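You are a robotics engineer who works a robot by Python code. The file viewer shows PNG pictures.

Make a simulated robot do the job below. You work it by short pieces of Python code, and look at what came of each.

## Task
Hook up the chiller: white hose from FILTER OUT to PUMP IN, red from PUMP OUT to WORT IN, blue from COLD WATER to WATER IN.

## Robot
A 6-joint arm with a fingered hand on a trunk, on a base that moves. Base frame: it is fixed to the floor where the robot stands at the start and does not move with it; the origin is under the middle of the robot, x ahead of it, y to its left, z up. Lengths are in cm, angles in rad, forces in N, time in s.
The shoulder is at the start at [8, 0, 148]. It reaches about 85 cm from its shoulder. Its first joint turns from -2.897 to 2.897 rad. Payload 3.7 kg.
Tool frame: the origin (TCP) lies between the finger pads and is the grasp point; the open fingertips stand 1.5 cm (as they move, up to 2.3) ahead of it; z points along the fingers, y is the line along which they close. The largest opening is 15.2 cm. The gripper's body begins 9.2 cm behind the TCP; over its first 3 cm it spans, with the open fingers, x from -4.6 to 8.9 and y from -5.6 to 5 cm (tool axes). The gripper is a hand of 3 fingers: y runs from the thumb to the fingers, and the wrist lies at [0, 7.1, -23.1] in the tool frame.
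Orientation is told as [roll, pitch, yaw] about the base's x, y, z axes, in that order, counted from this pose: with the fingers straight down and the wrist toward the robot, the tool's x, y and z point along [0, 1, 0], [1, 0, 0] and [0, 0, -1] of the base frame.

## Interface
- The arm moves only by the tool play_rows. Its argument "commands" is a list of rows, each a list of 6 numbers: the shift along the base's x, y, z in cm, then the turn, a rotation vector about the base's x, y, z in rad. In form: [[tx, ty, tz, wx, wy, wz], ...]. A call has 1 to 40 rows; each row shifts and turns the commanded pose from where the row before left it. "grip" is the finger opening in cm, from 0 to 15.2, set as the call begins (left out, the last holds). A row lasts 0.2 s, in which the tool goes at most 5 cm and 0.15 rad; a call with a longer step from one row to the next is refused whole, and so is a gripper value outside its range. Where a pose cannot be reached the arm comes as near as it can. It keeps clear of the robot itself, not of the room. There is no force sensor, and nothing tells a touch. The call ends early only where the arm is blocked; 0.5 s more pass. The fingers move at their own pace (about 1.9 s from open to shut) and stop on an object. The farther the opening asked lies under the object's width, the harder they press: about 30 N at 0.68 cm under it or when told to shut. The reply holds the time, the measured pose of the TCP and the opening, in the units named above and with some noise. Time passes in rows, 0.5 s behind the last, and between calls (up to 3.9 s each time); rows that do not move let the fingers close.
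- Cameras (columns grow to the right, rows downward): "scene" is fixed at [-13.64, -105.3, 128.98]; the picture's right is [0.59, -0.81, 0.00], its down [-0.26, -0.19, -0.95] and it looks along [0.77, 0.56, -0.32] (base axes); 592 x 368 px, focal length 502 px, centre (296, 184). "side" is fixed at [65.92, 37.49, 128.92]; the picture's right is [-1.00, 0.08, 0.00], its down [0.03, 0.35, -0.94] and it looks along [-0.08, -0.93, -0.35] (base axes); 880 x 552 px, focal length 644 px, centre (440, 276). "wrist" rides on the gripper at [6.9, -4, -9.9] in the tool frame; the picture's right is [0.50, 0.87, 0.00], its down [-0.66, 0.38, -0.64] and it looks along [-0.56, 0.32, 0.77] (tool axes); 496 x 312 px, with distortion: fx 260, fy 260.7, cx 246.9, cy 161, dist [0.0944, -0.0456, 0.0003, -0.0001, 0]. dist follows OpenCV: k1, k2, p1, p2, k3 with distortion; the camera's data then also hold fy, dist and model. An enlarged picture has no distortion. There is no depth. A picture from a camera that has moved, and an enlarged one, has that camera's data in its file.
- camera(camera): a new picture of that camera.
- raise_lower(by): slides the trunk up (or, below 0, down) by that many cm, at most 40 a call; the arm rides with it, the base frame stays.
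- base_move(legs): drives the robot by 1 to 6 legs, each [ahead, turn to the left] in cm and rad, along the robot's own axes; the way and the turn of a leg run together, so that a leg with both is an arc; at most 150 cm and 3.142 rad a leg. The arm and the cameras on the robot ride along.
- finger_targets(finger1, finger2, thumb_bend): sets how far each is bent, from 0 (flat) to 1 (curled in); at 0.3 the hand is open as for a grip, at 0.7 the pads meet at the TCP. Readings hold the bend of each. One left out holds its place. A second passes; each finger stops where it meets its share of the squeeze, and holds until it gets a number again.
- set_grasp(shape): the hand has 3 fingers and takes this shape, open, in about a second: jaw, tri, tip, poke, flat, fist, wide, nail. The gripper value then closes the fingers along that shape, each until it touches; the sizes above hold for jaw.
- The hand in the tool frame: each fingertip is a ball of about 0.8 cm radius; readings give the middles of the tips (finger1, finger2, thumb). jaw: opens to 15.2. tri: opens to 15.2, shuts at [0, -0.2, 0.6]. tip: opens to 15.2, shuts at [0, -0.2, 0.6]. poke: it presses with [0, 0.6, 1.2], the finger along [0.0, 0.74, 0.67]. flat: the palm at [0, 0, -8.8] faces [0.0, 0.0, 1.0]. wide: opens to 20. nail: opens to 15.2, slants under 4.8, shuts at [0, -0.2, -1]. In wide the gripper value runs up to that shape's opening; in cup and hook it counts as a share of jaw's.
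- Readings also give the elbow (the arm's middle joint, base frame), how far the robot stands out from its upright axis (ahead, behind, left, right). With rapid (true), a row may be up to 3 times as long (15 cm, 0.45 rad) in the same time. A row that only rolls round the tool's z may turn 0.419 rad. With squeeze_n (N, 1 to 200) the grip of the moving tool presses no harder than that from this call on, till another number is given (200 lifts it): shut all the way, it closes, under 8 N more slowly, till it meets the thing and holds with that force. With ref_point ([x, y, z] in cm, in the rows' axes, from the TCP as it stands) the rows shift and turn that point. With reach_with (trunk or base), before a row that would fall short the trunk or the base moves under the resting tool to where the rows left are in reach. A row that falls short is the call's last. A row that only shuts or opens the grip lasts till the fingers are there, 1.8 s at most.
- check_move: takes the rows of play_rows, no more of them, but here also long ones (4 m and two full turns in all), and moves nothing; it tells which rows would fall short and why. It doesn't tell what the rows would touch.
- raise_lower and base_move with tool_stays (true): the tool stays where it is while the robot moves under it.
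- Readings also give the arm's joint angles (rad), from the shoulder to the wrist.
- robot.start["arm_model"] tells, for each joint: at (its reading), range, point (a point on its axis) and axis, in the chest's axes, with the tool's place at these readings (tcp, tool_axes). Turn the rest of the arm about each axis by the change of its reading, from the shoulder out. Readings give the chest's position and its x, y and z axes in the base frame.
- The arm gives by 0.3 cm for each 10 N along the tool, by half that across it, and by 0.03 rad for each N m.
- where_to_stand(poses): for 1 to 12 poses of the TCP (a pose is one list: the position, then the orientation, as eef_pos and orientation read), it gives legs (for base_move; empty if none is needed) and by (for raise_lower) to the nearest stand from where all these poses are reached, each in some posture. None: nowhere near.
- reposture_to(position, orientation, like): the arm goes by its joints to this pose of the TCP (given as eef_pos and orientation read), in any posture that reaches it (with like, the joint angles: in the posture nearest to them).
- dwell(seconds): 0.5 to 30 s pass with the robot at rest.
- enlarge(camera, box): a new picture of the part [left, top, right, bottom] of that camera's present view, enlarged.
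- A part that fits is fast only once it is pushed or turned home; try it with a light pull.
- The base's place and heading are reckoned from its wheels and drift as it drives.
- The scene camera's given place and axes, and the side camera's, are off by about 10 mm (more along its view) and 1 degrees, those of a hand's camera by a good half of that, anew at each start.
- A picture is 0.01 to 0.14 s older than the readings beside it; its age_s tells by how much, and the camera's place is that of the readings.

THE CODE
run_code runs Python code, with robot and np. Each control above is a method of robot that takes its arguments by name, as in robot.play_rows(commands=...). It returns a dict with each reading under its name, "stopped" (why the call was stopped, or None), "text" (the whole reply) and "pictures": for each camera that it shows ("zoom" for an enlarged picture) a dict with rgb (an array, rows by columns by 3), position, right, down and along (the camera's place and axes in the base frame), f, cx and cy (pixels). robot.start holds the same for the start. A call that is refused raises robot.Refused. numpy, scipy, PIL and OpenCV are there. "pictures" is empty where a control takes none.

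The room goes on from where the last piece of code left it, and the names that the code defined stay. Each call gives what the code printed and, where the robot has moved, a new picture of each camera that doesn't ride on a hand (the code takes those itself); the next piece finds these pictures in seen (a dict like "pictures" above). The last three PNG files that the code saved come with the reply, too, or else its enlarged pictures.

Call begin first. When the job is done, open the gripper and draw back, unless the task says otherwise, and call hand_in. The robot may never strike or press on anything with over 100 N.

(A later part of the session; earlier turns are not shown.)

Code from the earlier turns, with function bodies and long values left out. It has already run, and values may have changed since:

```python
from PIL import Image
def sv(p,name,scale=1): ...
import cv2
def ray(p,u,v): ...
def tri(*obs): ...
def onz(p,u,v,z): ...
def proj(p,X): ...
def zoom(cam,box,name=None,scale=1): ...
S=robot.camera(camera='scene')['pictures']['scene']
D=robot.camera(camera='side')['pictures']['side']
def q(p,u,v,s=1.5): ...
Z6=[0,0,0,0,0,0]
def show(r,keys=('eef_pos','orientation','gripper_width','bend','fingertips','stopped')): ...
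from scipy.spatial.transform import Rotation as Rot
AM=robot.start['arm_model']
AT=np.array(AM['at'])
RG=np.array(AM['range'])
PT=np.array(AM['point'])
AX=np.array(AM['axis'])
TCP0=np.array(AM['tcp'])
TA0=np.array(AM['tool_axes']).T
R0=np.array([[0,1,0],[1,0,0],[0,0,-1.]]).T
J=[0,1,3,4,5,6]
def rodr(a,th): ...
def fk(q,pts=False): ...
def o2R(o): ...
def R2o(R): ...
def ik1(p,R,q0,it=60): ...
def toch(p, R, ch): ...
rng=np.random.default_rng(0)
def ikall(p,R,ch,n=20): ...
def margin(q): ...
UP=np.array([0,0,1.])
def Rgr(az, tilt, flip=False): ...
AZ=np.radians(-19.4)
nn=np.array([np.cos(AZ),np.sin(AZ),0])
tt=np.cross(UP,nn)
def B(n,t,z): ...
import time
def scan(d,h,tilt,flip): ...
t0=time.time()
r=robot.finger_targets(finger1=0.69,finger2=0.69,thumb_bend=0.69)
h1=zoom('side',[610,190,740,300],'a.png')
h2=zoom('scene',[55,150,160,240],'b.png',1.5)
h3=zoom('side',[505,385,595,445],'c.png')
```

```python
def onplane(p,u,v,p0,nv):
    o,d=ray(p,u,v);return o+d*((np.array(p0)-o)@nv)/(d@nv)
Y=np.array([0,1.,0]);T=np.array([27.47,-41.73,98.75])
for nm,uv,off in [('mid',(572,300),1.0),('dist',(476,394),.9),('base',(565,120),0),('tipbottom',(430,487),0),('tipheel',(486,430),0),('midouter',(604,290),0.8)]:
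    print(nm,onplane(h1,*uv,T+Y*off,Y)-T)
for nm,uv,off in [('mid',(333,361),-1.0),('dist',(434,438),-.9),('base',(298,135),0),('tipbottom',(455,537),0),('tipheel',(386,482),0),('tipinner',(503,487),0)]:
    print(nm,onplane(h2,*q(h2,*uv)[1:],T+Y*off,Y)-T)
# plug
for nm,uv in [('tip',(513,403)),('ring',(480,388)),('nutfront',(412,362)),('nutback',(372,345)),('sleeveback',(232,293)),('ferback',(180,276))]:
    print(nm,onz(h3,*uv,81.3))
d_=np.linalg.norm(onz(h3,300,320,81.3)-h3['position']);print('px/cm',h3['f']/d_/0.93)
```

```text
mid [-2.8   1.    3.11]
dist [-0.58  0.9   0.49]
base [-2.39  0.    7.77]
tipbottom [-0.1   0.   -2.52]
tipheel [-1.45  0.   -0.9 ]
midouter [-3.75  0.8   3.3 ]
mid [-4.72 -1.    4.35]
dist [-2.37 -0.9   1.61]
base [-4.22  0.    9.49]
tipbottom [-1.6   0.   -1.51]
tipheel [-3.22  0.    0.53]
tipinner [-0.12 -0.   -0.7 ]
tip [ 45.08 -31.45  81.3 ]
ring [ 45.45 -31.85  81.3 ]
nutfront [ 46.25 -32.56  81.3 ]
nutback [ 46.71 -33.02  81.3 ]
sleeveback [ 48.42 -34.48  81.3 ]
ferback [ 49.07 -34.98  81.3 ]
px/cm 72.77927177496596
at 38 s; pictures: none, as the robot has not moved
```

```python
last=r
def st():
    global last
    return np.array(last['eef_pos']),o2R(last['orientation'])
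def rows_to(p,R,step=3.0,astep=0.1,ref=None,start=None):
    p0,Rr=start if start is not None else st()
    w=Rot.from_matrix(R@Rr.T).as_rotvec();dp=np.array(p)-p0
    N=max(1,int(np.ceil(max(np.linalg.norm(dp)/step,np.linalg.norm(w)/astep))))
    return [[*(dp/N),*(w/N)] for i in range(N)]
def play(rows,**kw):
    global last
    rows=[[float(x) for x in r_] for r_ in rows]
    for i in range(0,len(rows),40):
        last=robot.play_rows(commands=rows[i:i+40],**kw)
        if last['stopped']: print('STOPPED',last['stopped']);break
    return last
def moveto(p,R=None,step=3.0,astep=0.1,quiet=False,**kw):
    if R is None:R=st()[1]
    play(rows_to(p,R,step,astep),**kw)
    p1,R1=st()
    if not quiet:print('at',p1,'err',p1-p,'aerr',Rot.from_matrix(R1@R.T).as_rotvec().round(3).tolist(),'q',last['joint angles'],'chz',last['chest position'][2])
def chest():
    c=last['chest position'];a=last['chest axes'][0];return (c[0],c[1],np.arctan2(a[1],a[0]),c[2])
def Rg(az,tilt,flip=False,roll=0):
    R=Rgr(np.radians(az),np.radians(tilt),flip);a=np.array([np.cos(np.radians(az)),np.sin(np.radians(az)),0])
    return rodr(a,np.radians(roll))@R
def best(p,R,ch):
    p,R=toch(p,R,ch);b=None
    for q0 in ([0,.6,0,1.1,0,-1,2],[0,.6,0,1.1,0,-1,-2],[0,.6,0,1.1,0,-1.5,0],[0,.6,0,1.1,1,-.6,2],[0,.6,0,1.1,-1,-.6,-2]):
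        q0=list(q0);q0[0]=-np.arctan2(p[1],p[0]-8)
        q_,ok=ik1(p,R,q0,30)
        if ok and q_[5]<0 and (b is None or margin(q_)>margin(b)):b=q_
    return b
def fm(q_): return '  -  ' if q_ is None else '%.2f(j%d)'%(margin(q_),J[int(np.argmin([min(q_[j]-RG[j,0],RG[j,1]-q_[j]) for j in J]))])
A0=-19.4
for t_ in (-10,-15,-20):
  for cz in (122,128):
    ch=(*B(15,t_,0)[:2],AZ,cz)
    print(t_,cz,[(nm,fm(best(p,Rg(A0+az,25,fl,ro),ch))) for nm,p,az,fl,ro in [('w',B(73,2,82),90,0,0),('filt',B(82,14,86),0,0,0),('filtR',B(82,14,86),0,0,20),('pin',B(82,-6,86),0,0,0),('red',B(66,-32,82),-90,1,0),('pout',B(82,-16,86),0,1,0),('wort',B(82,-36,86),0,1,0),('wortR',B(82,-36,86),0,1,-20)]])
```

```text
-10 122 [('w', '0.12(j6)'), ('filt', '0.34(j5)'), ('filtR', '0.29(j5)'), ('pin', '0.30(j5)'), ('red', '0.37(j6)'), ('pout', '0.28(j5)'), ('wort', '  -  '), ('wortR', '0.31(j5)')]
-10 128 [('w', '0.05(j6)'), ('filt', '  -  '), ('filtR', '0.47(j5)'), ('pin', '0.43(j5)'), ('red', '0.35(j6)'), ('pout', '0.42(j5)'), ('wort', '  -  '), ('wortR', '0.50(j5)')]
-15 122 [('w', '0.22(j6)'), ('filt', '  -  '), ('filtR', '0.36(j5)'), ('pin', '0.27(j5)'), ('red', '0.27(j6)'), ('pout', '0.32(j5)'), ('wort', '0.28(j5)'), ('wortR', '0.26(j5)')]
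-15 128 [('w', '0.17(j6)'), ('filt', '  -  '), ('filtR', '0.44(j3)'), ('pin', '0.40(j5)'), ('red', '0.23(j6)'), ('pout', '0.46(j5)'), ('wort', '0.37(j3)'), ('wortR', '0.44(j5)')]
-20 122 [('w', '0.31(j6)'), ('filt', '  -  '), ('filtR', '  -  '), ('pin', '0.25(j5)'), ('red', '0.16(j6)'), ('pout', '0.37(j5)'), ('wort', '0.25(j5)'), ('wortR', '0.25(j5)')]
-20 128 [('w', '0.28(j6)'), ('filt', '  -  '), ('filtR', '  -  '), ('pin', '0.39(j5)'), ('red', '0.10(j6)'), ('pout', '0.51(j5)'), ('wort', '0.40(j5)'), ('wortR', '0.41(j5)')]
at 38 s; pictures: none, as the robot has not moved
```

```python
last=robot.set_grasp(shape='jaw')
p=np.array([45,-12,108.]);R=Rg(A0+20,10)
rows=rows_to(p,R)
print(robot.check_move(commands=[[float(x) for x in r_] for r_ in rows])['text'])
```

```text
would fall short: row 1, 2, 3, 5 (row 1: joint 5 at its end (1 is at the shoulder); short by 1.3 cm and 0.052 rad; another posture of the arm reaches the last pose; with reach_with the robot looks for a place from which the rows are in reach)
fingertips at the last pose, as now bent (base frame): [[41.2, -9.7, 106.7], [49.1, -9.7, 108.1], [45.2, -16.7, 107.4]]
at 39 s; pictures: scene, side
```

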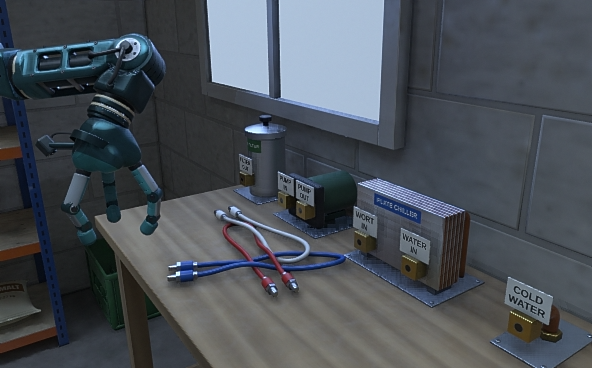

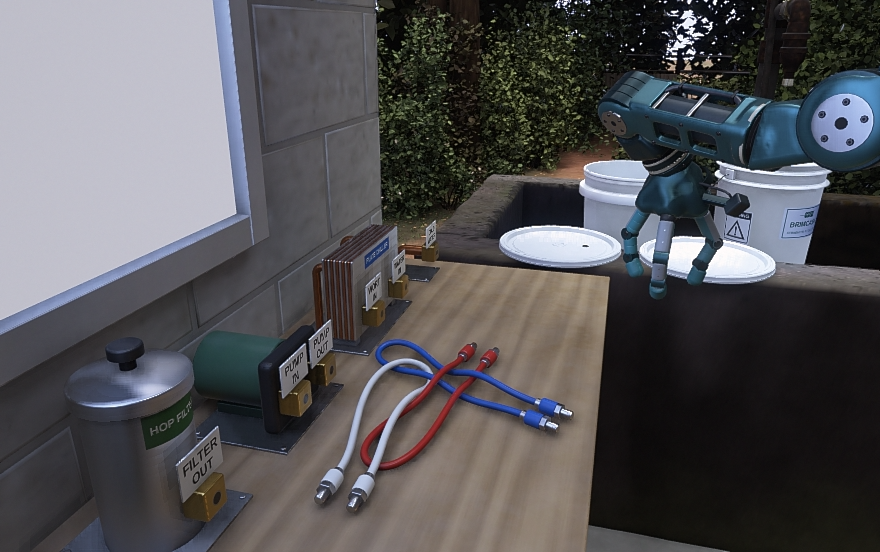

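```python
def fkw(q_,ch=None):
    ch=ch or chest();p,R=fk(q_);Rc=rodr(UP,ch[2]);return Rc@p+np.array([ch[0],ch[1],ch[3]]),Rc@R
def jpath(q1,step=3.0,astep=0.1):
    q0=np.array(last['joint angles']);q1=np.array(q1)
    for N in range(1,200):
        P=[fkw(q0+(q1-q0)*i/N) for i in range(N+1)]
        rows=[[*(P[i+1][0]-P[i][0]),*Rot.from_matrix(P[i+1][1]@P[i][1].T).as_rotvec()] for i in range(N)]
        a=np.array(rows)
        if np.linalg.norm(a[:,:3],axis=1).max()<=step and np.linalg.norm(a[:,3:],axis=1).max()<=astep:break
    return rows,np.array([x[0] for x in P])
def gotoj(p,R,zmin=88,dry=False,**kw):
    q1=best(p,R,chest())
    if q1 is None: print('no IK');return False
    rows,P=jpath(q1)
    print('jpath',len(rows),'min z',P[:,2].min().round(1),'max n',(P@nn).max().round(1),'q',q1[J])
    if P[:,2].min()<zmin or dry: print('not moved');return False
    play(rows,**kw);moveto(p,R);return True
def wrist(name=None,scale=2):
    p=robot.camera(camera='wrist')['pictures']['wrist']
    p['eef']=st()
    if name:sv(p,name,scale)
    return p
play([Z6],grip=15.2)
gotoj(np.array([45,-12,101.]),Rg(A0+50,5))
w=wrist('a.png')
```

```text
jpath 22 min z 97.9 max n 48.4 q [ 0.21  0.13  1.94 -0.44 -1.51 -2.39]
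at [ 44.93 -11.92 100.88] err [-0.07  0.08 -0.12] aerr [0.006, -0.001, 0.001] q [0.22, 0.126, 0.0, 1.943, -0.433, -1.508, -2.391] chz 148.02
at 46 s; pictures: scene, side, a.png
```

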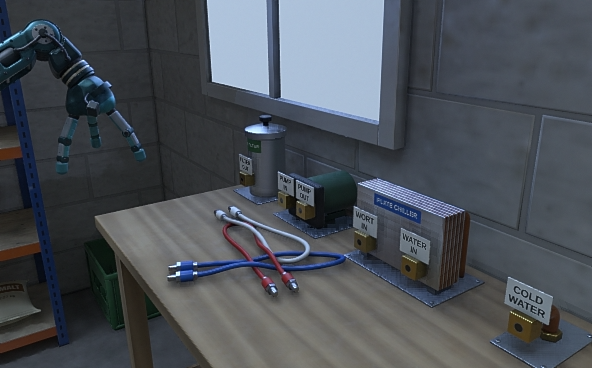

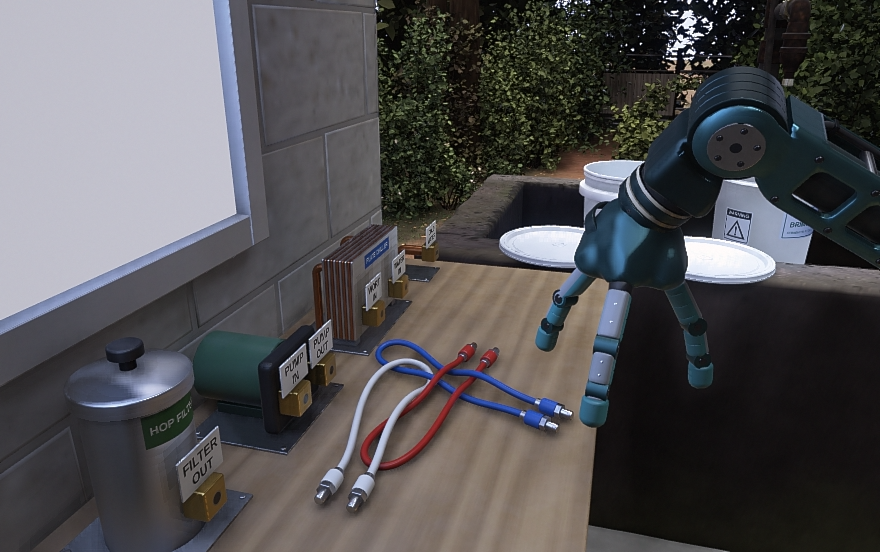

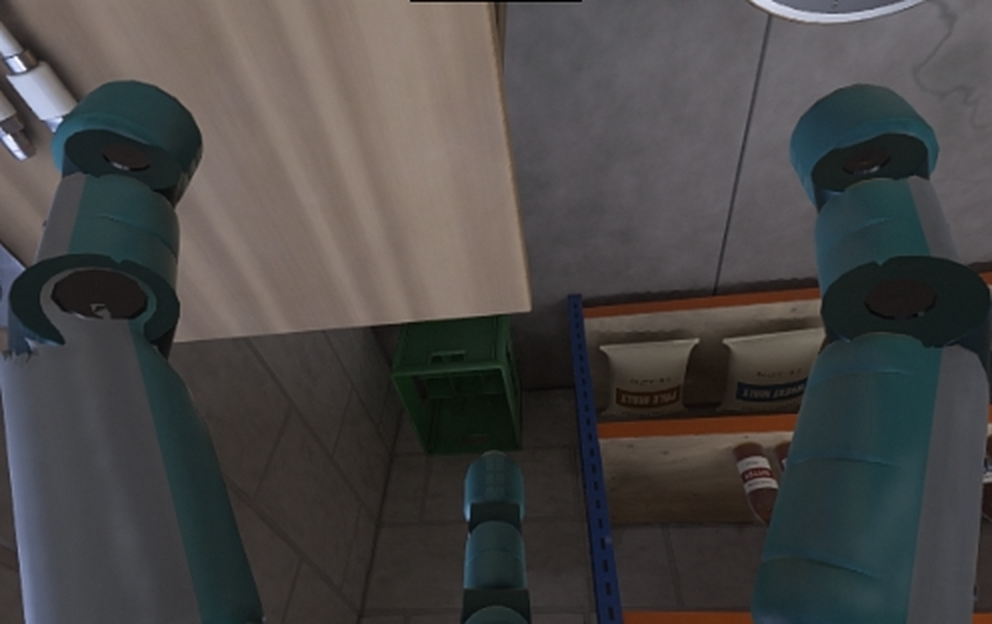

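```python
print(last['stands out'])
for uv in [(750,0),(790,20),(830,23),(880,15),(920,0)]:
    print([onz(w,uv[0]/2,uv[1]/2,z)[:2] for z in (5,25)])
gotoj(np.array([42,-14,100.]),Rg(A0+75,-10))
w=wrist('a.png');print(last['stands out'])
```

```text
[50.6, 26.8, 30.4, 30.4]
[array([18.95, 22.26]), array([23.03, 14.33])]
[array([13.68, 28.73]), array([18.75, 19.56])]
[array([ 7.94, 32.55]), array([14.11, 22.66])]
[array([ 0.68, 35.3 ]), array([ 8.23, 24.88])]
[array([-5.07, 35.97]), array([ 3.58, 25.43])]
jpath 6 min z 100.0 max n 46.4 q [ 0.22  0.08  1.95 -0.37 -1.41 -2.89]
at [ 41.85 -13.84  99.99] err [-0.15  0.16 -0.01] aerr [-0.004, 0.002, -0.001] q [0.213, 0.075, 0.0, 1.96, -0.382, -1.421, -2.882] chz 148.02
[50.2, 26.8, 30.4, 30.4]
at 48 s; pictures: scene, side, a.png
```

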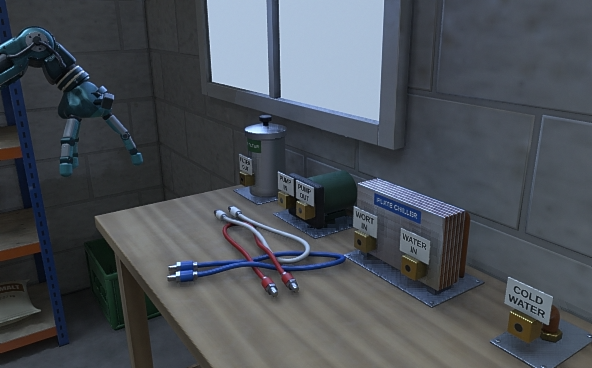

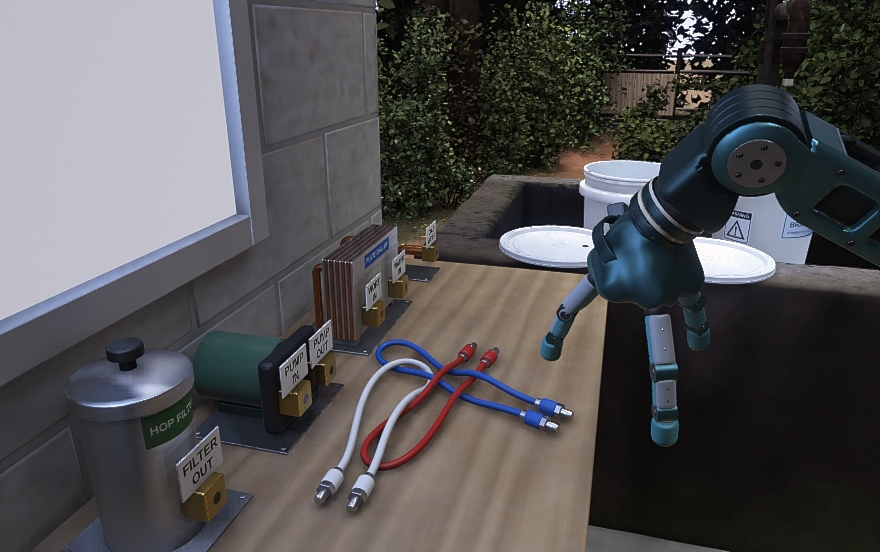

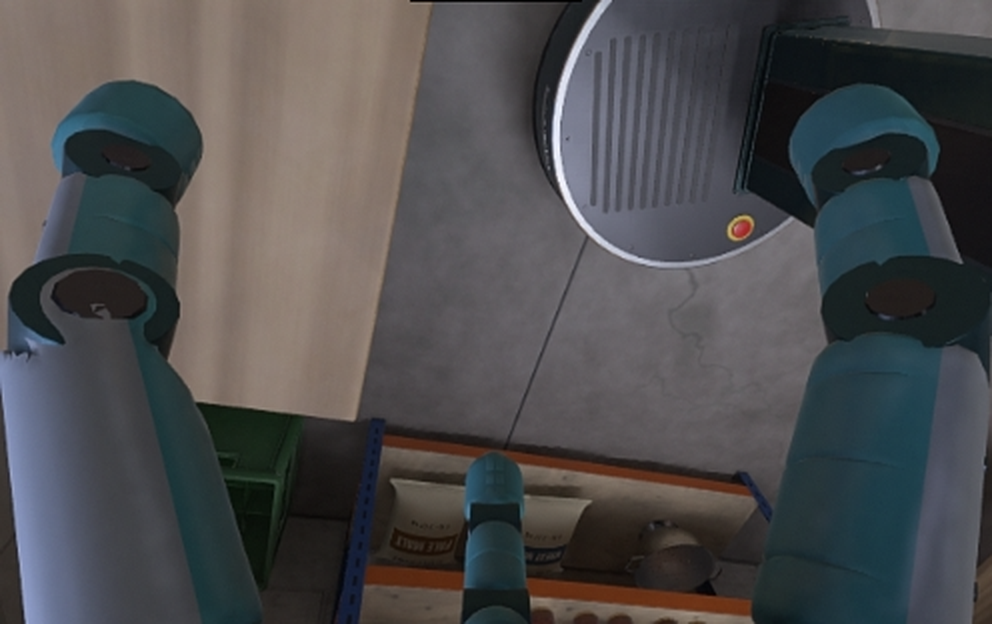

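```python
last=robot.base_move(legs=[[0,float(np.radians(-67))],[21,0],[0,float(np.radians(47.6))]])
print(last['text'])
c=np.array([*last['robot x, y, heading'][:2],0]);print(c@nn,c@tt)
```

```text
time: 54.5
eef_pos: [42.72, -46.69, 100.15]
orientation: [0.176, 0.001, 2.195]
gripper_width: 15.15
shape: jaw
bend: [0.3, 0.3, 0.3]
fingertips: [[7.32, 4.18, 0.68], [-7.33, 4.17, 0.58], [0.0, -8.53, 0.76]]
joint angles: [0.216, 0.077, 0.0, 1.958, -0.375, -1.419, -2.89]
elbow: [20.54, -25.23, 113.99]
trunk travel left (down, up): [-84.0, 0.0]
robot x, y, heading: [7.88, -19.34, -0.351]
stands out: [50.3, 26.8, 30.4, 30.4]
chest position: [8.19, -19.3, 148.07]
chest axes: [[0.9389, -0.3441, -0.0001], [0.3441, 0.9389, 0.0003], [0.0, -0.0004, 1.0]]
13.856590835257917 -15.624496485463022
at 55 s; pictures: scene, side
```

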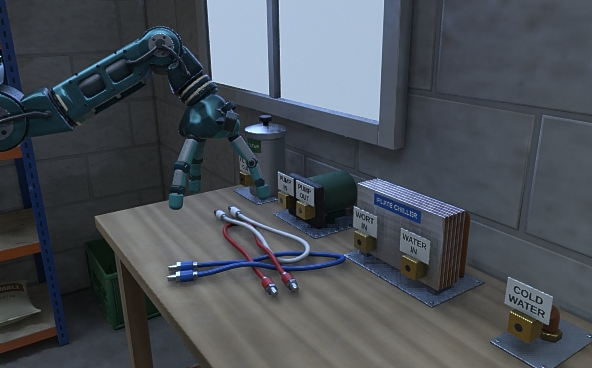

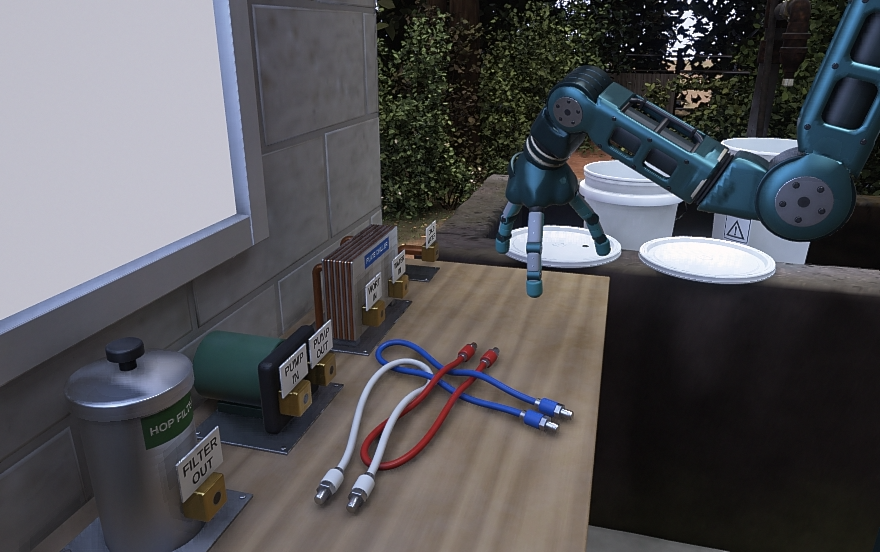

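```python
last=robot.base_move(legs=[[3,0]]);print(last['robot x, y, heading'],last['stopped'])
gotoj(B(64,-15,104),Rg(A0+30,15))
last=robot.raise_lower(by=-8);print(last['eef_pos'],last['elbow'],last['chest position'])
gotoj(B(70,-15,101),Rg(A0+15,22))
last=robot.raise_lower(by=-8);print(last['eef_pos'],last['elbow'],last['chest position'])
w=wrist('a.png')
```

```text
[10.78, -20.23, -0.354] None
jpath 7 min z 100.1 max n 64.0 q [-0.14  0.09  2.08 -0.54 -1.63 -2.06]
at [ 55.27 -35.36 103.89] err [-0.11  0.05 -0.11] aerr [-0.001, -0.001, -0.001] q [-0.136, 0.098, 0.0, 2.073, -0.543, -1.63, -2.061] chz 147.85
[55.33, -35.47, 96.0] [25.02, -24.44, 106.15] [10.89, -20.33, 140.02]
jpath 3 min z 96.1 max n 70.0 q [-0.16  0.28  1.99 -0.66 -1.76 -1.84]
at [ 61.   -37.4  100.93] err [-0.04 -0.   -0.07] aerr [0.002, 0.006, 0.002] q [-0.161, 0.286, 0.0, 1.981, -0.663, -1.756, -1.848] chz 140.02
[60.99, -37.27, 92.9] [31.18, -25.52, 100.2] [10.87, -20.25, 131.83]
at 63 s; pictures: scene, side, a.png
```

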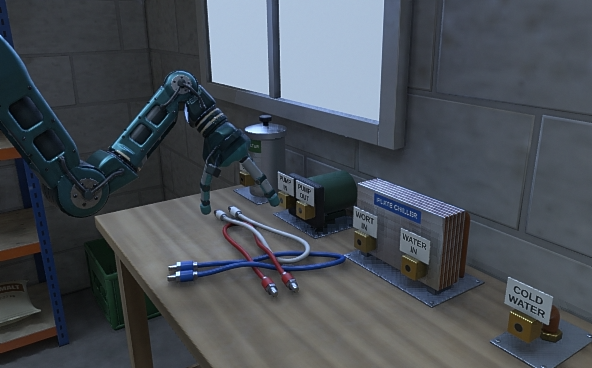

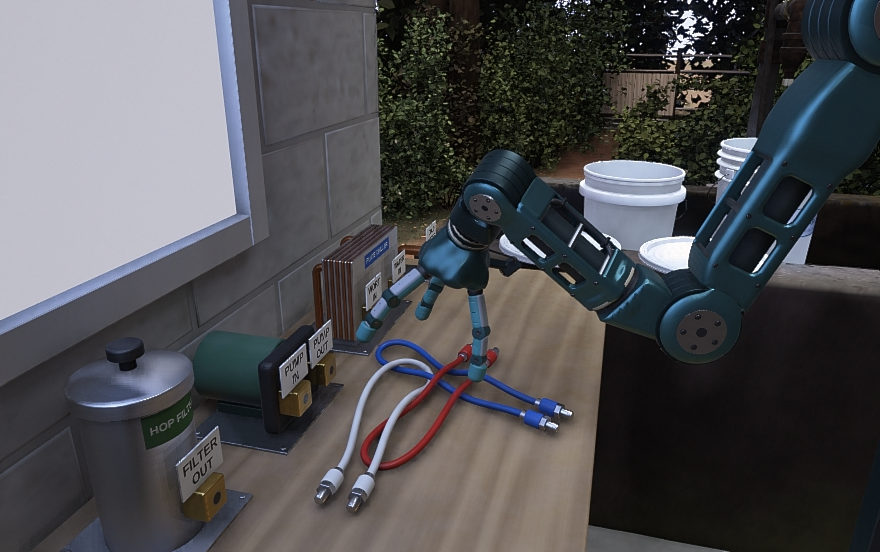

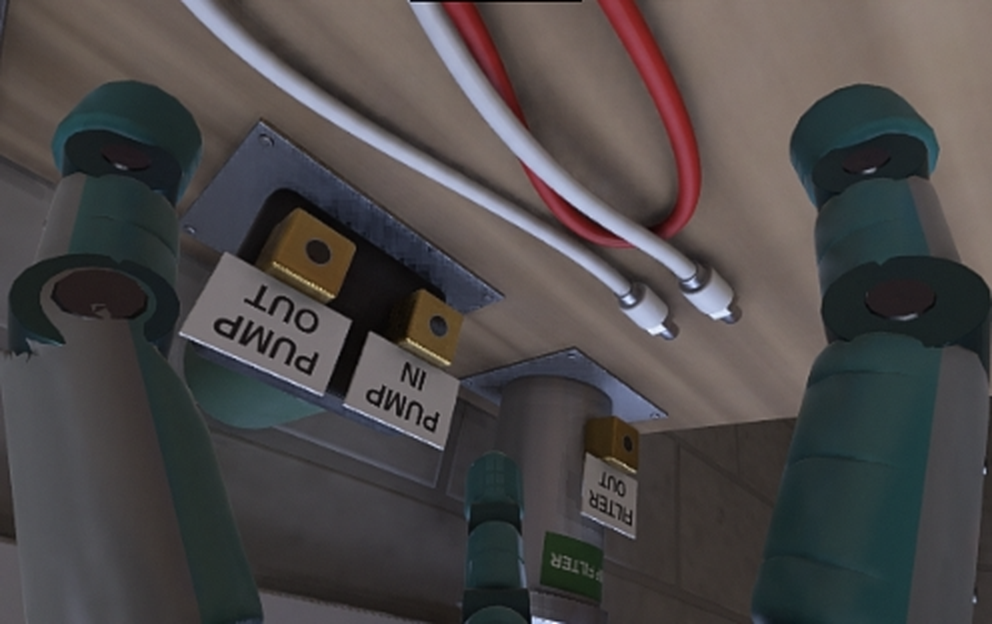

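```python
SOCK={'filter':np.array([83.8,-15.9,86.1]),'pin':np.array([77.3,-34.5,85.9]),'pout':np.array([74.65,-42,85.75]),'wort':np.array([67.8,-61.3,85.5]),'water':np.array([63.5,-73.7,85.3]),'cold':np.array([56.2,-94.3,85.05])}
for k in ('filter','pin','pout'):print(k,proj(w,SOCK[k])*2)
def zw(u,v,hw=41,name=None,scale=1,cam='wrist'):
    W,H={'wrist':(496,312),'side':(880,552),'scene':(592,368)}[cam]
    hh=hw*H/W
    u=min(max(u,hw),W-hw);v=min(max(v,hh),H-hh)
    p=zoom(cam,[u-hw,v-hh,u+hw,v+hh],name,scale);p['eef']=st();return p
a=zw(159,126,41,'a.png',2);b=zw(219,163,41,'b.png',2);c=zw(340,150,50,'c.png',2)
print({k:v for k,v in a.items() if k!='rgb'})
```

```text
filter [642.79 461.27]
pin [448.81 344.88]
pout [328.72 271.96]
{'position': array([ 50.66, -40.55,  99.62]), 'right': array([-0.4 ,  0.9 , -0.18]), 'down': array([0.4 , 0.35, 0.84]), 'along': array([ 0.82,  0.26, -0.5 ]), 'f': 1582.6, 'cx': 774.2, 'cy': 366.3, 'age_s': 0.022, 'eef': (array([ 60.99, -37.27,  92.9 ]), array([[-0.93,  0.08,  0.37],
       [ 0.07,  1.  , -0.03],
       [-0.37,  0.  , -0.93]]))}
at 63 s; pictures: a.png, b.png, c.png
```

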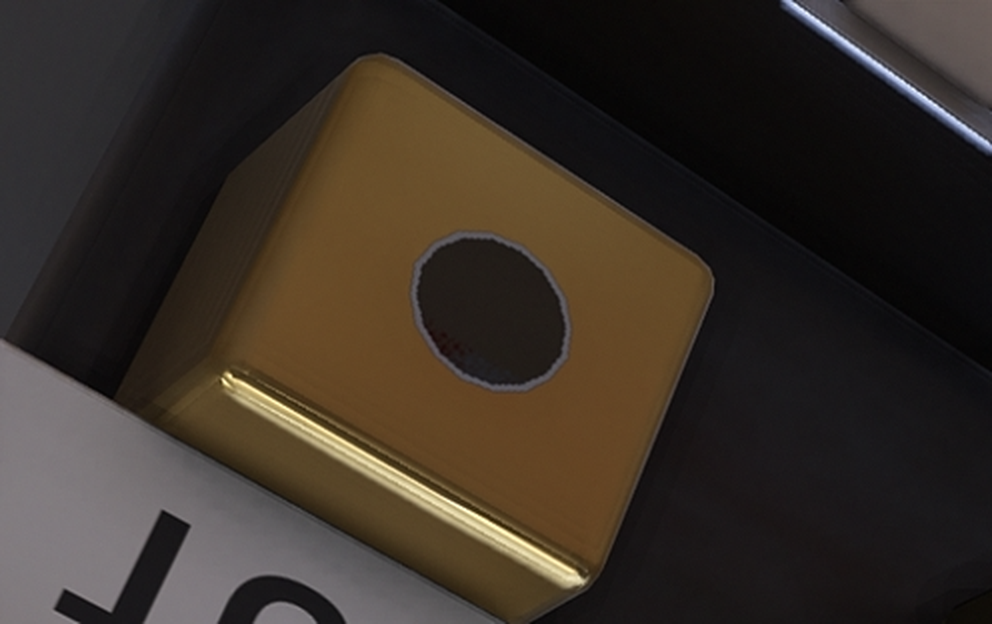

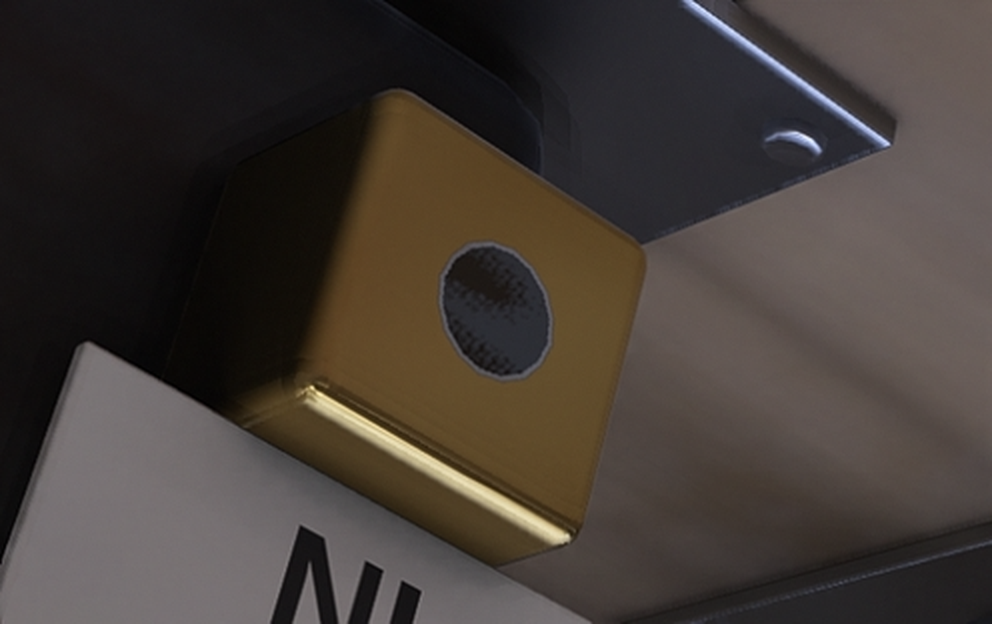

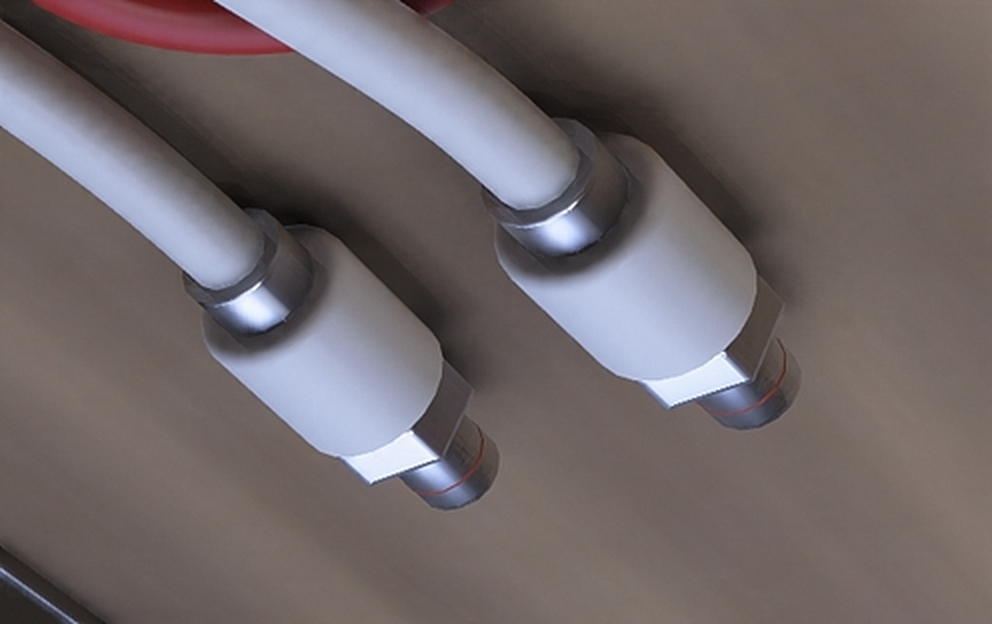

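```python
def holefit(p,dbg=None):
    im=np.asarray(p['rgb']).astype(np.float32);im=cv2.GaussianBlur(im,(0,0),0.7)
    br=(im[...,0]-im[...,2])/(im[...,0]+im[...,2]+10)
    m=((br>0.27)&(im[...,1]>0.5*im[...,0])&(im[...,0]>35)).astype(np.uint8)
    cs,h=cv2.findContours(m,cv2.RETR_CCOMP,cv2.CHAIN_APPROX_NONE);out=[]
    for c,hh in zip(cs,h[0] if h is not None else []):
        if hh[3]>=0 and len(c)>30:
            e=cv2.fitEllipse(c);A=np.pi*e[1][0]*e[1][1]/4
            if A>150 and abs(cv2.contourArea(c)/A-1)<0.04:
                P=c[:,0].astype(float)-e[0];th=np.radians(e[2]);x=P@[np.cos(th),np.sin(th)];y=P@[-np.sin(th),np.cos(th)]
                res=np.std(np.hypot(x/e[1][0]*2,y/e[1][1]*2))
                if res<0.04: out.append((e,res,c[:,0].astype(float)))
    return out
print([o[:2] for o in holefit(a)],[o[:2] for o in holefit(b)])
CT=np.array([6.9,-4,-9.9])
OBS=[]
def grab(tag,keys=None):
    w=wrist();got=[]
    for k in keys or SOCK:
        X=SOCK[k]
        if (X-w['position'])@w['along']<5: continue
        u,v=proj(w,X)
        if not(5<u<491 and 5<v<307):continue
        dist=np.linalg.norm(X-w['position'])
        p=zw(u,v,max(41,260*4/dist));hs=holefit(p)
        if not hs:continue
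        uv=proj(p,X);hs.sort(key=lambda o:np.hypot(*(np.array(o[0][0])-uv)))
        if np.hypot(*(np.array(hs[0][0][0])-uv))>p['f']*3.5/dist:continue
        OBS.append(dict(tag=tag,k=k,p={kk:vv for kk,vv in p.items() if kk!='rgb'},e=hs[0][0],c=hs[0][2],q=last['joint angles']));got.append(k)
    print(tag,got)
    return w
grab(0)
poses=[(70,-5,93,20,25,0),(70,2,93,-5,25,20),(70,-22,93,10,25,0),(70,-38,93,-15,25,0),(70,-38,98,10,10,-10),(72,-22,98,30,10,0),(68,-15,94,50,20,-10),(70,-10,100,0,15,20)]
ims=[]
for i,(n_,t_,z_,az,ti,ro) in enumerate(poses):
    if gotoj(B(n_,t_,z_),Rg(A0+az,ti,0,ro),zmin=91):
        ims.append(grab(i+1)['rgb'])
while len(ims)%2:ims.append(ims[-1]*0)
Image.fromarray(np.vstack([np.hstack(ims[i:i+2]) for i in range(0,len(ims),2)])).save('a.png')
```

```text
[(((244.97280883789062, 155.1293182373047), (72.7688980102539, 91.67103576660156), 135.2752685546875), np.float64(0.009565816444099071))] [(((247.57838439941406, 155.2187957763672), (57.64514923095703, 75.7864761352539), 157.15374755859375), np.float64(0.010432703355337625))]
0 ['filter', 'pin', 'pout']
jpath 4 min z 92.8 max n 70.2 q [-0.41  0.3   1.94 -0.73 -1.77 -1.7 ]
at [ 64.34 -28.21  93.08] err [-0.02 -0.24  0.08] aerr [0.0, -0.002, -0.001] q [-0.403, 0.302, 0.0, 1.941, -0.733, -1.772, -1.698] chz 131.84
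1 ['filter', 'pin', 'pout']
no IK
jpath 6 min z 92.9 max n 70.8 q [ 0.02  0.25  2.02 -0.6  -1.68 -1.87]
at [ 58.77 -43.91  92.9 ] err [ 0.05  0.09 -0.1 ] aerr [0.001, -0.001, 0.003] q [0.019, 0.251, 0.0, 2.019, -0.599, -1.674, -1.871] chz 131.84
3 ['filter', 'pin', 'pout']
jpath 6 min z 92.9 max n 70.7 q [ 0.32  0.39  1.8  -0.67 -1.67 -1.73]
at [ 53.43 -59.16  93.09] err [ 0.03 -0.07  0.09] aerr [0.003, 0.002, -0.003] q [0.323, 0.398, 0.0, 1.785, -0.672, -1.672, -1.73] chz 131.84
4 ['wort', 'water']
jpath 6 min z 93.0 max n 70.2 q [ 0.29  0.51  1.82 -0.67 -1.66 -2.3 ]
at [ 53.46 -59.13  98.2 ] err [ 0.06 -0.04  0.2 ] aerr [-0.001, -0.004, -0.002] q [0.291, 0.508, 0.0, 1.82, -0.668, -1.66, -2.297] chz 131.84
5 ['pin', 'pout', 'water']
jpath 6 min z 97.9 max n 72.1 q [ 0.04  0.51  1.89 -0.5  -1.82 -2.36]
at [ 60.53 -44.72  98.02] err [-0.07 -0.05  0.02] aerr [-0.003, 0.001, 0.002] q [0.047, 0.508, 0.0, 1.888, -0.499, -1.81, -2.361] chz 131.84
6 ['filter', 'pin', 'pout']
jpath 5 min z 94.0 max n 71.9 q [-0.06  0.14  2.19 -0.33 -1.45 -2.41]
at [ 59.06 -36.83  93.87] err [-0.1  -0.09 -0.13] aerr [-0.006, -0.001, -0.002] q [-0.063, 0.141, 0.0, 2.187, -0.337, -1.443, -2.41] chz 131.84
7 ['filter', 'pin', 'pout']
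no IK
at 76 s; pictures: scene, side, a.png
```

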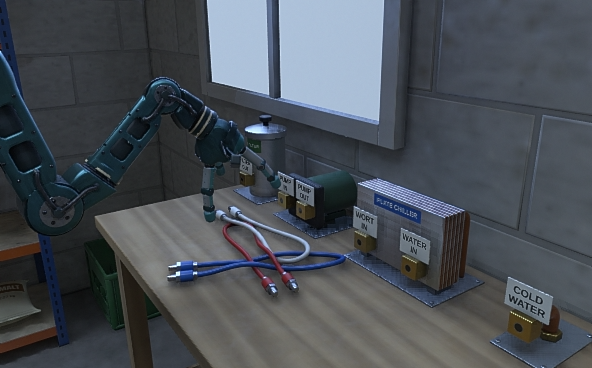

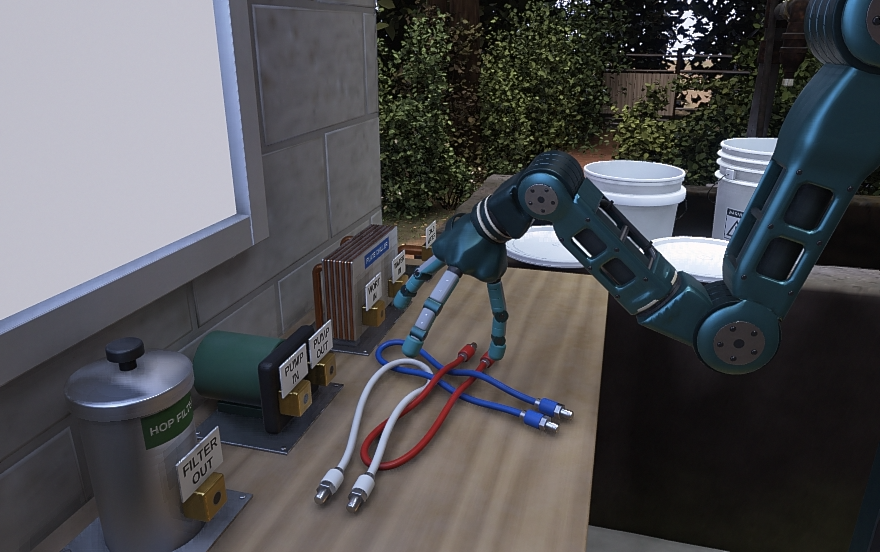

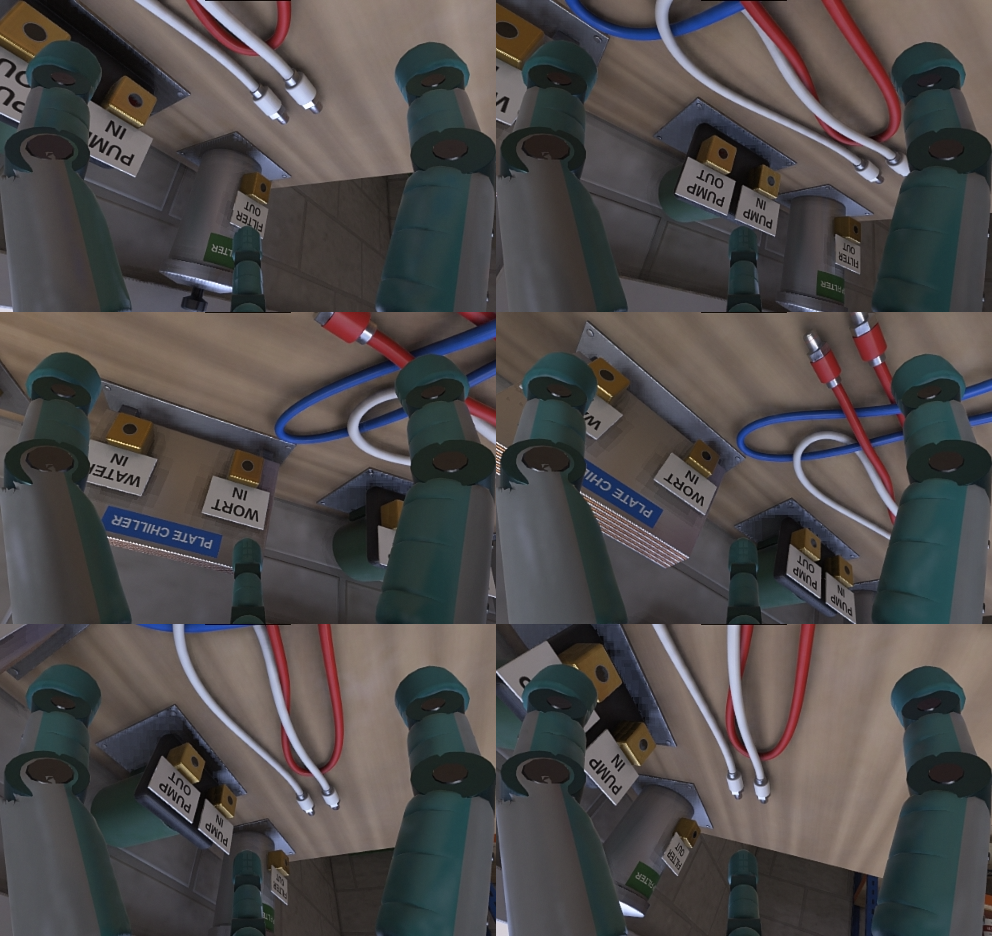

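```python
play([Z6],grip=7)
poses=[(74,-8,91,15,25,25),(74,8,92,25,25,20),(76,9,92,35,20,0),(75,-12,90,25,35,0),(75,-18,90,0,30,-15),(75,-30,91,0,30,15),(75,-38,91,-10,30,0),(74,-42,92,10,25,-15),(72,-50,92,-30,30,0),(75,-36,97,25,5,0)]
ims=[]
for i,(n_,t_,z_,az,ti,ro) in enumerate(poses):
    if gotoj(B(n_,t_,z_),Rg(A0+az,ti,0,ro),zmin=89):
        ims.append(grab(i+11)['rgb'])
while len(ims)%2:ims.append(ims[-1]*0)
Image.fromarray(np.vstack([np.hstack(ims[i:i+2]) for i in range(0,len(ims),2)])).save('a.png')
```

```text
jpath 9 min z 91.0 max n 74.0 q [-0.08  0.4   1.75 -0.23 -1.75 -1.61]
at [ 67.04 -32.05  90.83] err [-0.1   0.08 -0.17] aerr [-0.003, -0.002, 0.003] q [-0.08, 0.391, 0.0, 1.747, -0.225, -1.737, -1.611] chz 131.84
11 ['filter', 'pout']
jpath 6 min z 90.8 max n 74.7 q [-0.45  0.53  1.57 -0.38 -1.73 -1.47]
at [ 72.41 -17.04  91.99] err [-0.05 -0.01 -0.01] aerr [0.002, 0.002, -0.002] q [-0.452, 0.527, 0.0, 1.562, -0.38, -1.724, -1.473] chz 131.84
12 []
jpath 5 min z 91.7 max n 76.0 q [-0.58  0.62  1.37 -0.68 -1.6  -1.65]
at [ 74.56 -16.66  91.97] err [-0.11  0.1  -0.03] aerr [0.002, -0.006, 0.001] q [-0.583, 0.613, 0.0, 1.382, -0.682, -1.597, -1.644] chz 131.84
13 []
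jpath 8 min z 89.8 max n 77.1 q [-0.14  0.22  1.86 -0.51 -1.33 -1.73]
at [ 66.89 -36.32  89.91] err [ 0.13 -0.09 -0.09] aerr [-0.004, 0.002, 0.002] q [-0.136, 0.215, 0.0, 1.861, -0.513, -1.33, -1.737] chz 131.84
14 ['filter', 'pin', 'pout']
jpath 6 min z 89.0 max n 75.1 q [-0.26  0.32  1.64 -1.04 -1.59 -1.43]
at [ 64.76 -41.89  90.17] err [-0.    0.    0.17] aerr [-0.001, -0.001, 0.004] q [-0.257, 0.321, 0.0, 1.648, -1.038, -1.583, -1.438] chz 131.84
15 ['pin', 'pout']
jpath 7 min z 89.0 max n 75.3 q [ 0.31  0.39  1.72 -0.31 -1.55 -1.72]
at [ 60.85 -53.15  90.89] err [ 0.07  0.06 -0.11] aerr [0.003, 0.002, -0.002] q [0.304, 0.396, 0.0, 1.71, -0.314, -1.553, -1.719] chz 131.84
16 ['pout']
jpath 4 min z 90.7 max n 75.2 q [ 0.31  0.42  1.62 -0.62 -1.45 -1.64]
at [ 58.01 -60.56  90.94] err [-0.11  0.19 -0.06] aerr [-0.003, 0.0, -0.004] q [0.307, 0.417, 0.0, 1.621, -0.63, -1.449, -1.637] chz 131.84
17 ['wort', 'water']
jpath 5 min z 90.8 max n 74.9 q [ 0.39  0.38  1.68 -0.56 -1.16 -2.07]
at [ 56.   -64.3   92.18] err [ 0.15 -0.1   0.18] aerr [-0.001, 0.008, -0.005] q [0.387, 0.384, 0.0, 1.665, -0.576, -1.169, -2.061] chz 131.84
18 ['pout', 'water']
jpath 8 min z 91.7 max n 74.2 q [ 0.49  0.56  1.43 -0.71 -1.49 -1.49]
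at [ 51.43 -70.97  91.97] err [ 0.13  0.11 -0.03] aerr [-0.0, -0.002, -0.001] q [0.49, 0.553, 0.0, 1.429, -0.709, -1.494, -1.484] chz 131.84
19 ['water', 'cold']
jpath 11 min z 91.9 max n 75.0 q [ 0.3   0.68  1.51 -0.44 -1.62 -2.44]
at [ 58.66 -58.82  96.86] err [-0.12  0.05 -0.14] aerr [0.0, -0.004, 0.001] q [0.305, 0.677, 0.0, 1.513, -0.433, -1.614, -2.443] chz 131.84
20 ['pin', 'pout']
at 101 s; pictures: scene, side, a.png
```

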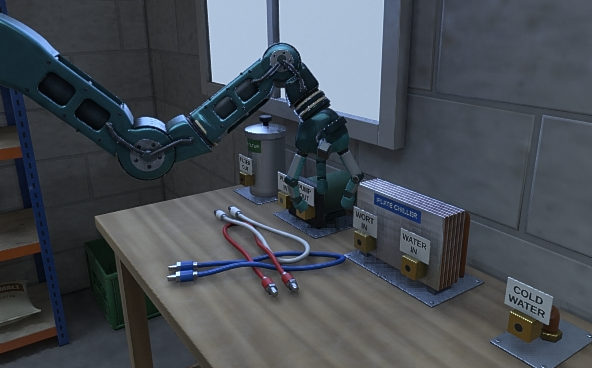

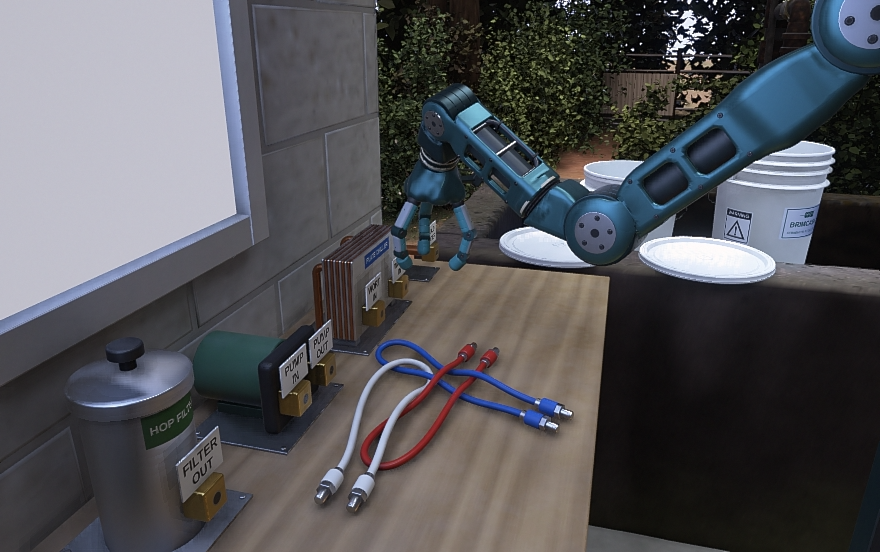

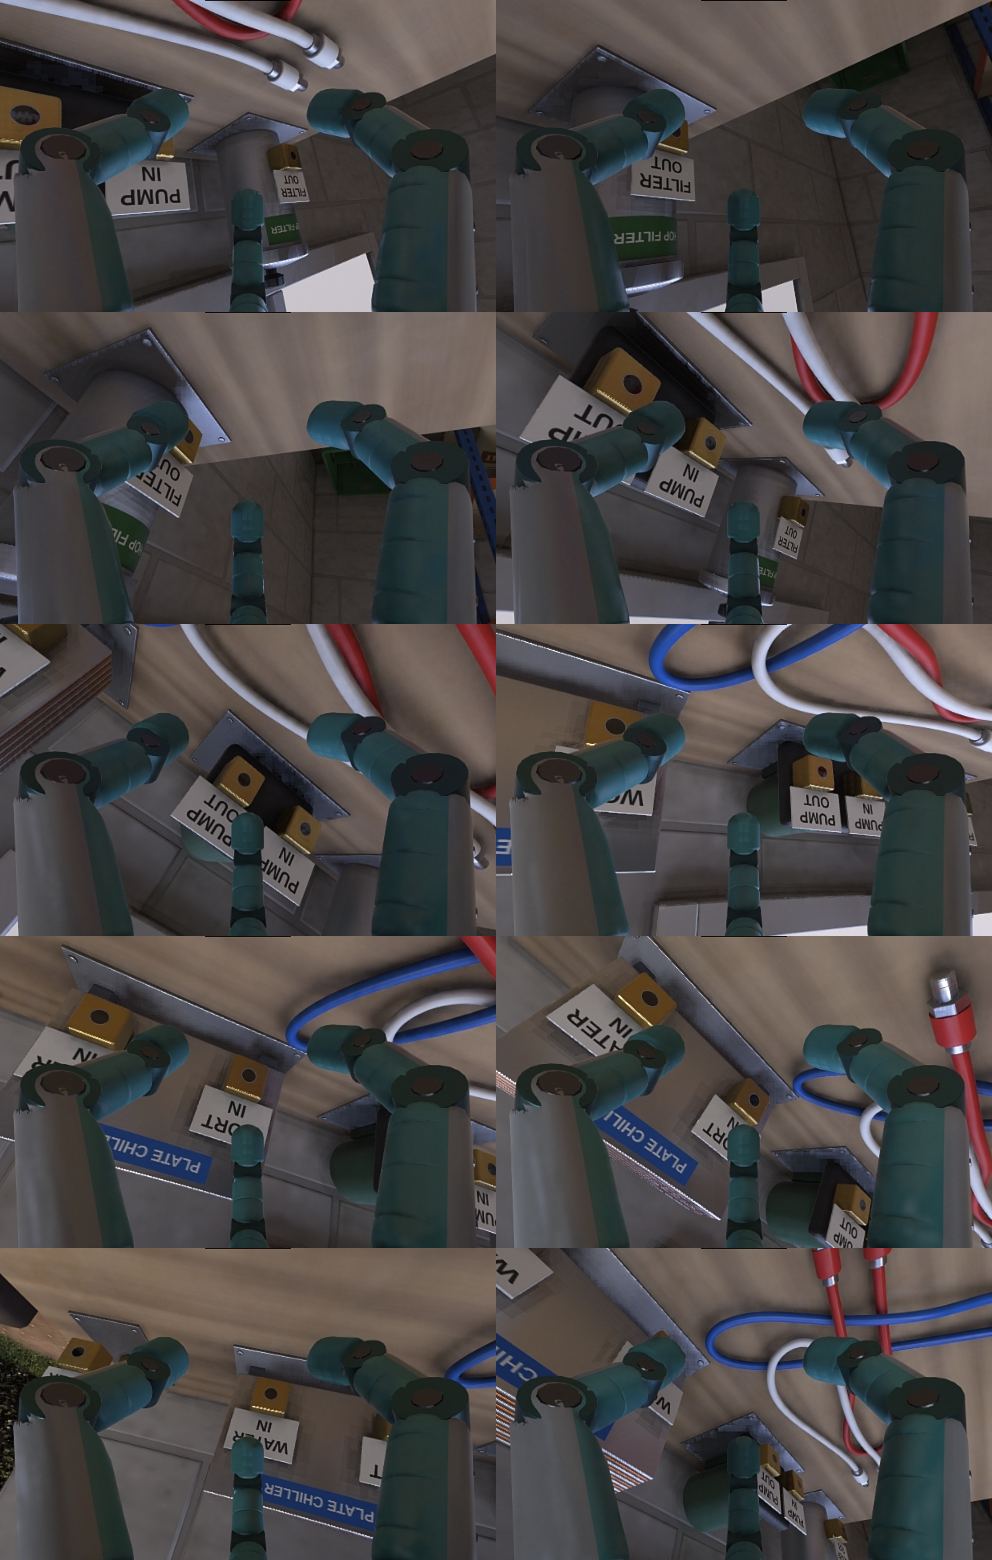

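```python
def camR(p): return np.array([p['right'],p['down'],p['along']]).T
for o in OBS[::5]:
    pe,Re=o['p']['eef'];print(Re.T@(o['p']['position']-pe),(Re.T@camR(o['p'])).round(3).ravel().tolist())
gotoj(B(62,-25,100),Rg(A0+50,5))
FOBS=[]
for cam,P_ in (('side',D),('scene',S)):
    for k in SOCK:
        u,v=proj(P_,SOCK[k]);p=zw(u,v,{'side':73,'scene':49}[cam],cam=cam);hs=holefit(p);uv=proj(p,SOCK[k])
        hs.sort(key=lambda o:np.hypot(*(np.array(o[0][0])-uv)))
        if hs and np.hypot(*(np.array(hs[0][0][0])-uv))<60:
            FOBS.append(dict(cam=cam,k=k,p={kk:vv for kk,vv in p.items() if kk!='rgb'},e=hs[0][0],c=hs[0][2]));print(cam,k,np.array(hs[0][0][0])-uv,hs[0][0][1])
        else: print(cam,k,'none');sv(p,f'{cam}_{k}.png')
```

```text
[ 6.83 -4.05 -9.98] [0.5, -0.664, -0.556, 0.866, 0.383, 0.322, -0.001, -0.643, 0.766]
[ 7.06 -3.87 -9.74] [0.5, -0.664, -0.556, 0.866, 0.382, 0.322, -0.001, -0.642, 0.766]
[ 6.97 -3.85 -9.95] [0.5, -0.662, -0.558, 0.866, 0.383, 0.322, 0.0, -0.645, 0.765]
[ 7.   -3.91 -9.86] [0.498, -0.663, -0.559, 0.867, 0.382, 0.319, 0.002, -0.644, 0.765]
[ 6.88 -3.97 -9.85] [0.499, -0.664, -0.557, 0.867, 0.381, 0.322, -0.001, -0.644, 0.765]
[ 6.97 -3.92 -9.93] [0.5, -0.663, -0.557, 0.866, 0.383, 0.321, 0.001, -0.643, 0.766]
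[ 6.73 -3.81 -9.91] [0.499, -0.662, -0.559, 0.867, 0.383, 0.32, 0.002, -0.645, 0.764]
[ 6.9  -3.86 -9.99] [0.501, -0.663, -0.557, 0.866, 0.383, 0.322, -0.0, -0.643, 0.766]
jpath 7 min z 96.8 max n 75.0 q [ 0.2   0.38  2.29 -0.27 -1.98 -2.82]
at [ 50.27 -44.21 100.15] err [ 0.09 -0.04  0.15] aerr [-0.002, 0.004, -0.003] q [0.194, 0.382, 0.0, 2.283, -0.272, -1.988, -2.817] chz 131.92
side filter [11.89  9.38] (45.29125213623047, 93.80209350585938)
side pin none
side pout none
side wort [ 9.81 16.71] (19.424158096313477, 53.304595947265625)
side water [11.98 16.31] (16.27329444885254, 48.62876510620117)
side cold none
scene filter none
scene pin none
scene pout none
scene wort none
scene water [ 12.3  -16.31] (35.393829345703125, 53.3914680480957)
scene cold [ 18.43 -25.06] (48.443031311035156, 70.4937744140625)
at 104 s; pictures: scene, side, scene_pin.png, scene_pout.png, scene_wort.png
```

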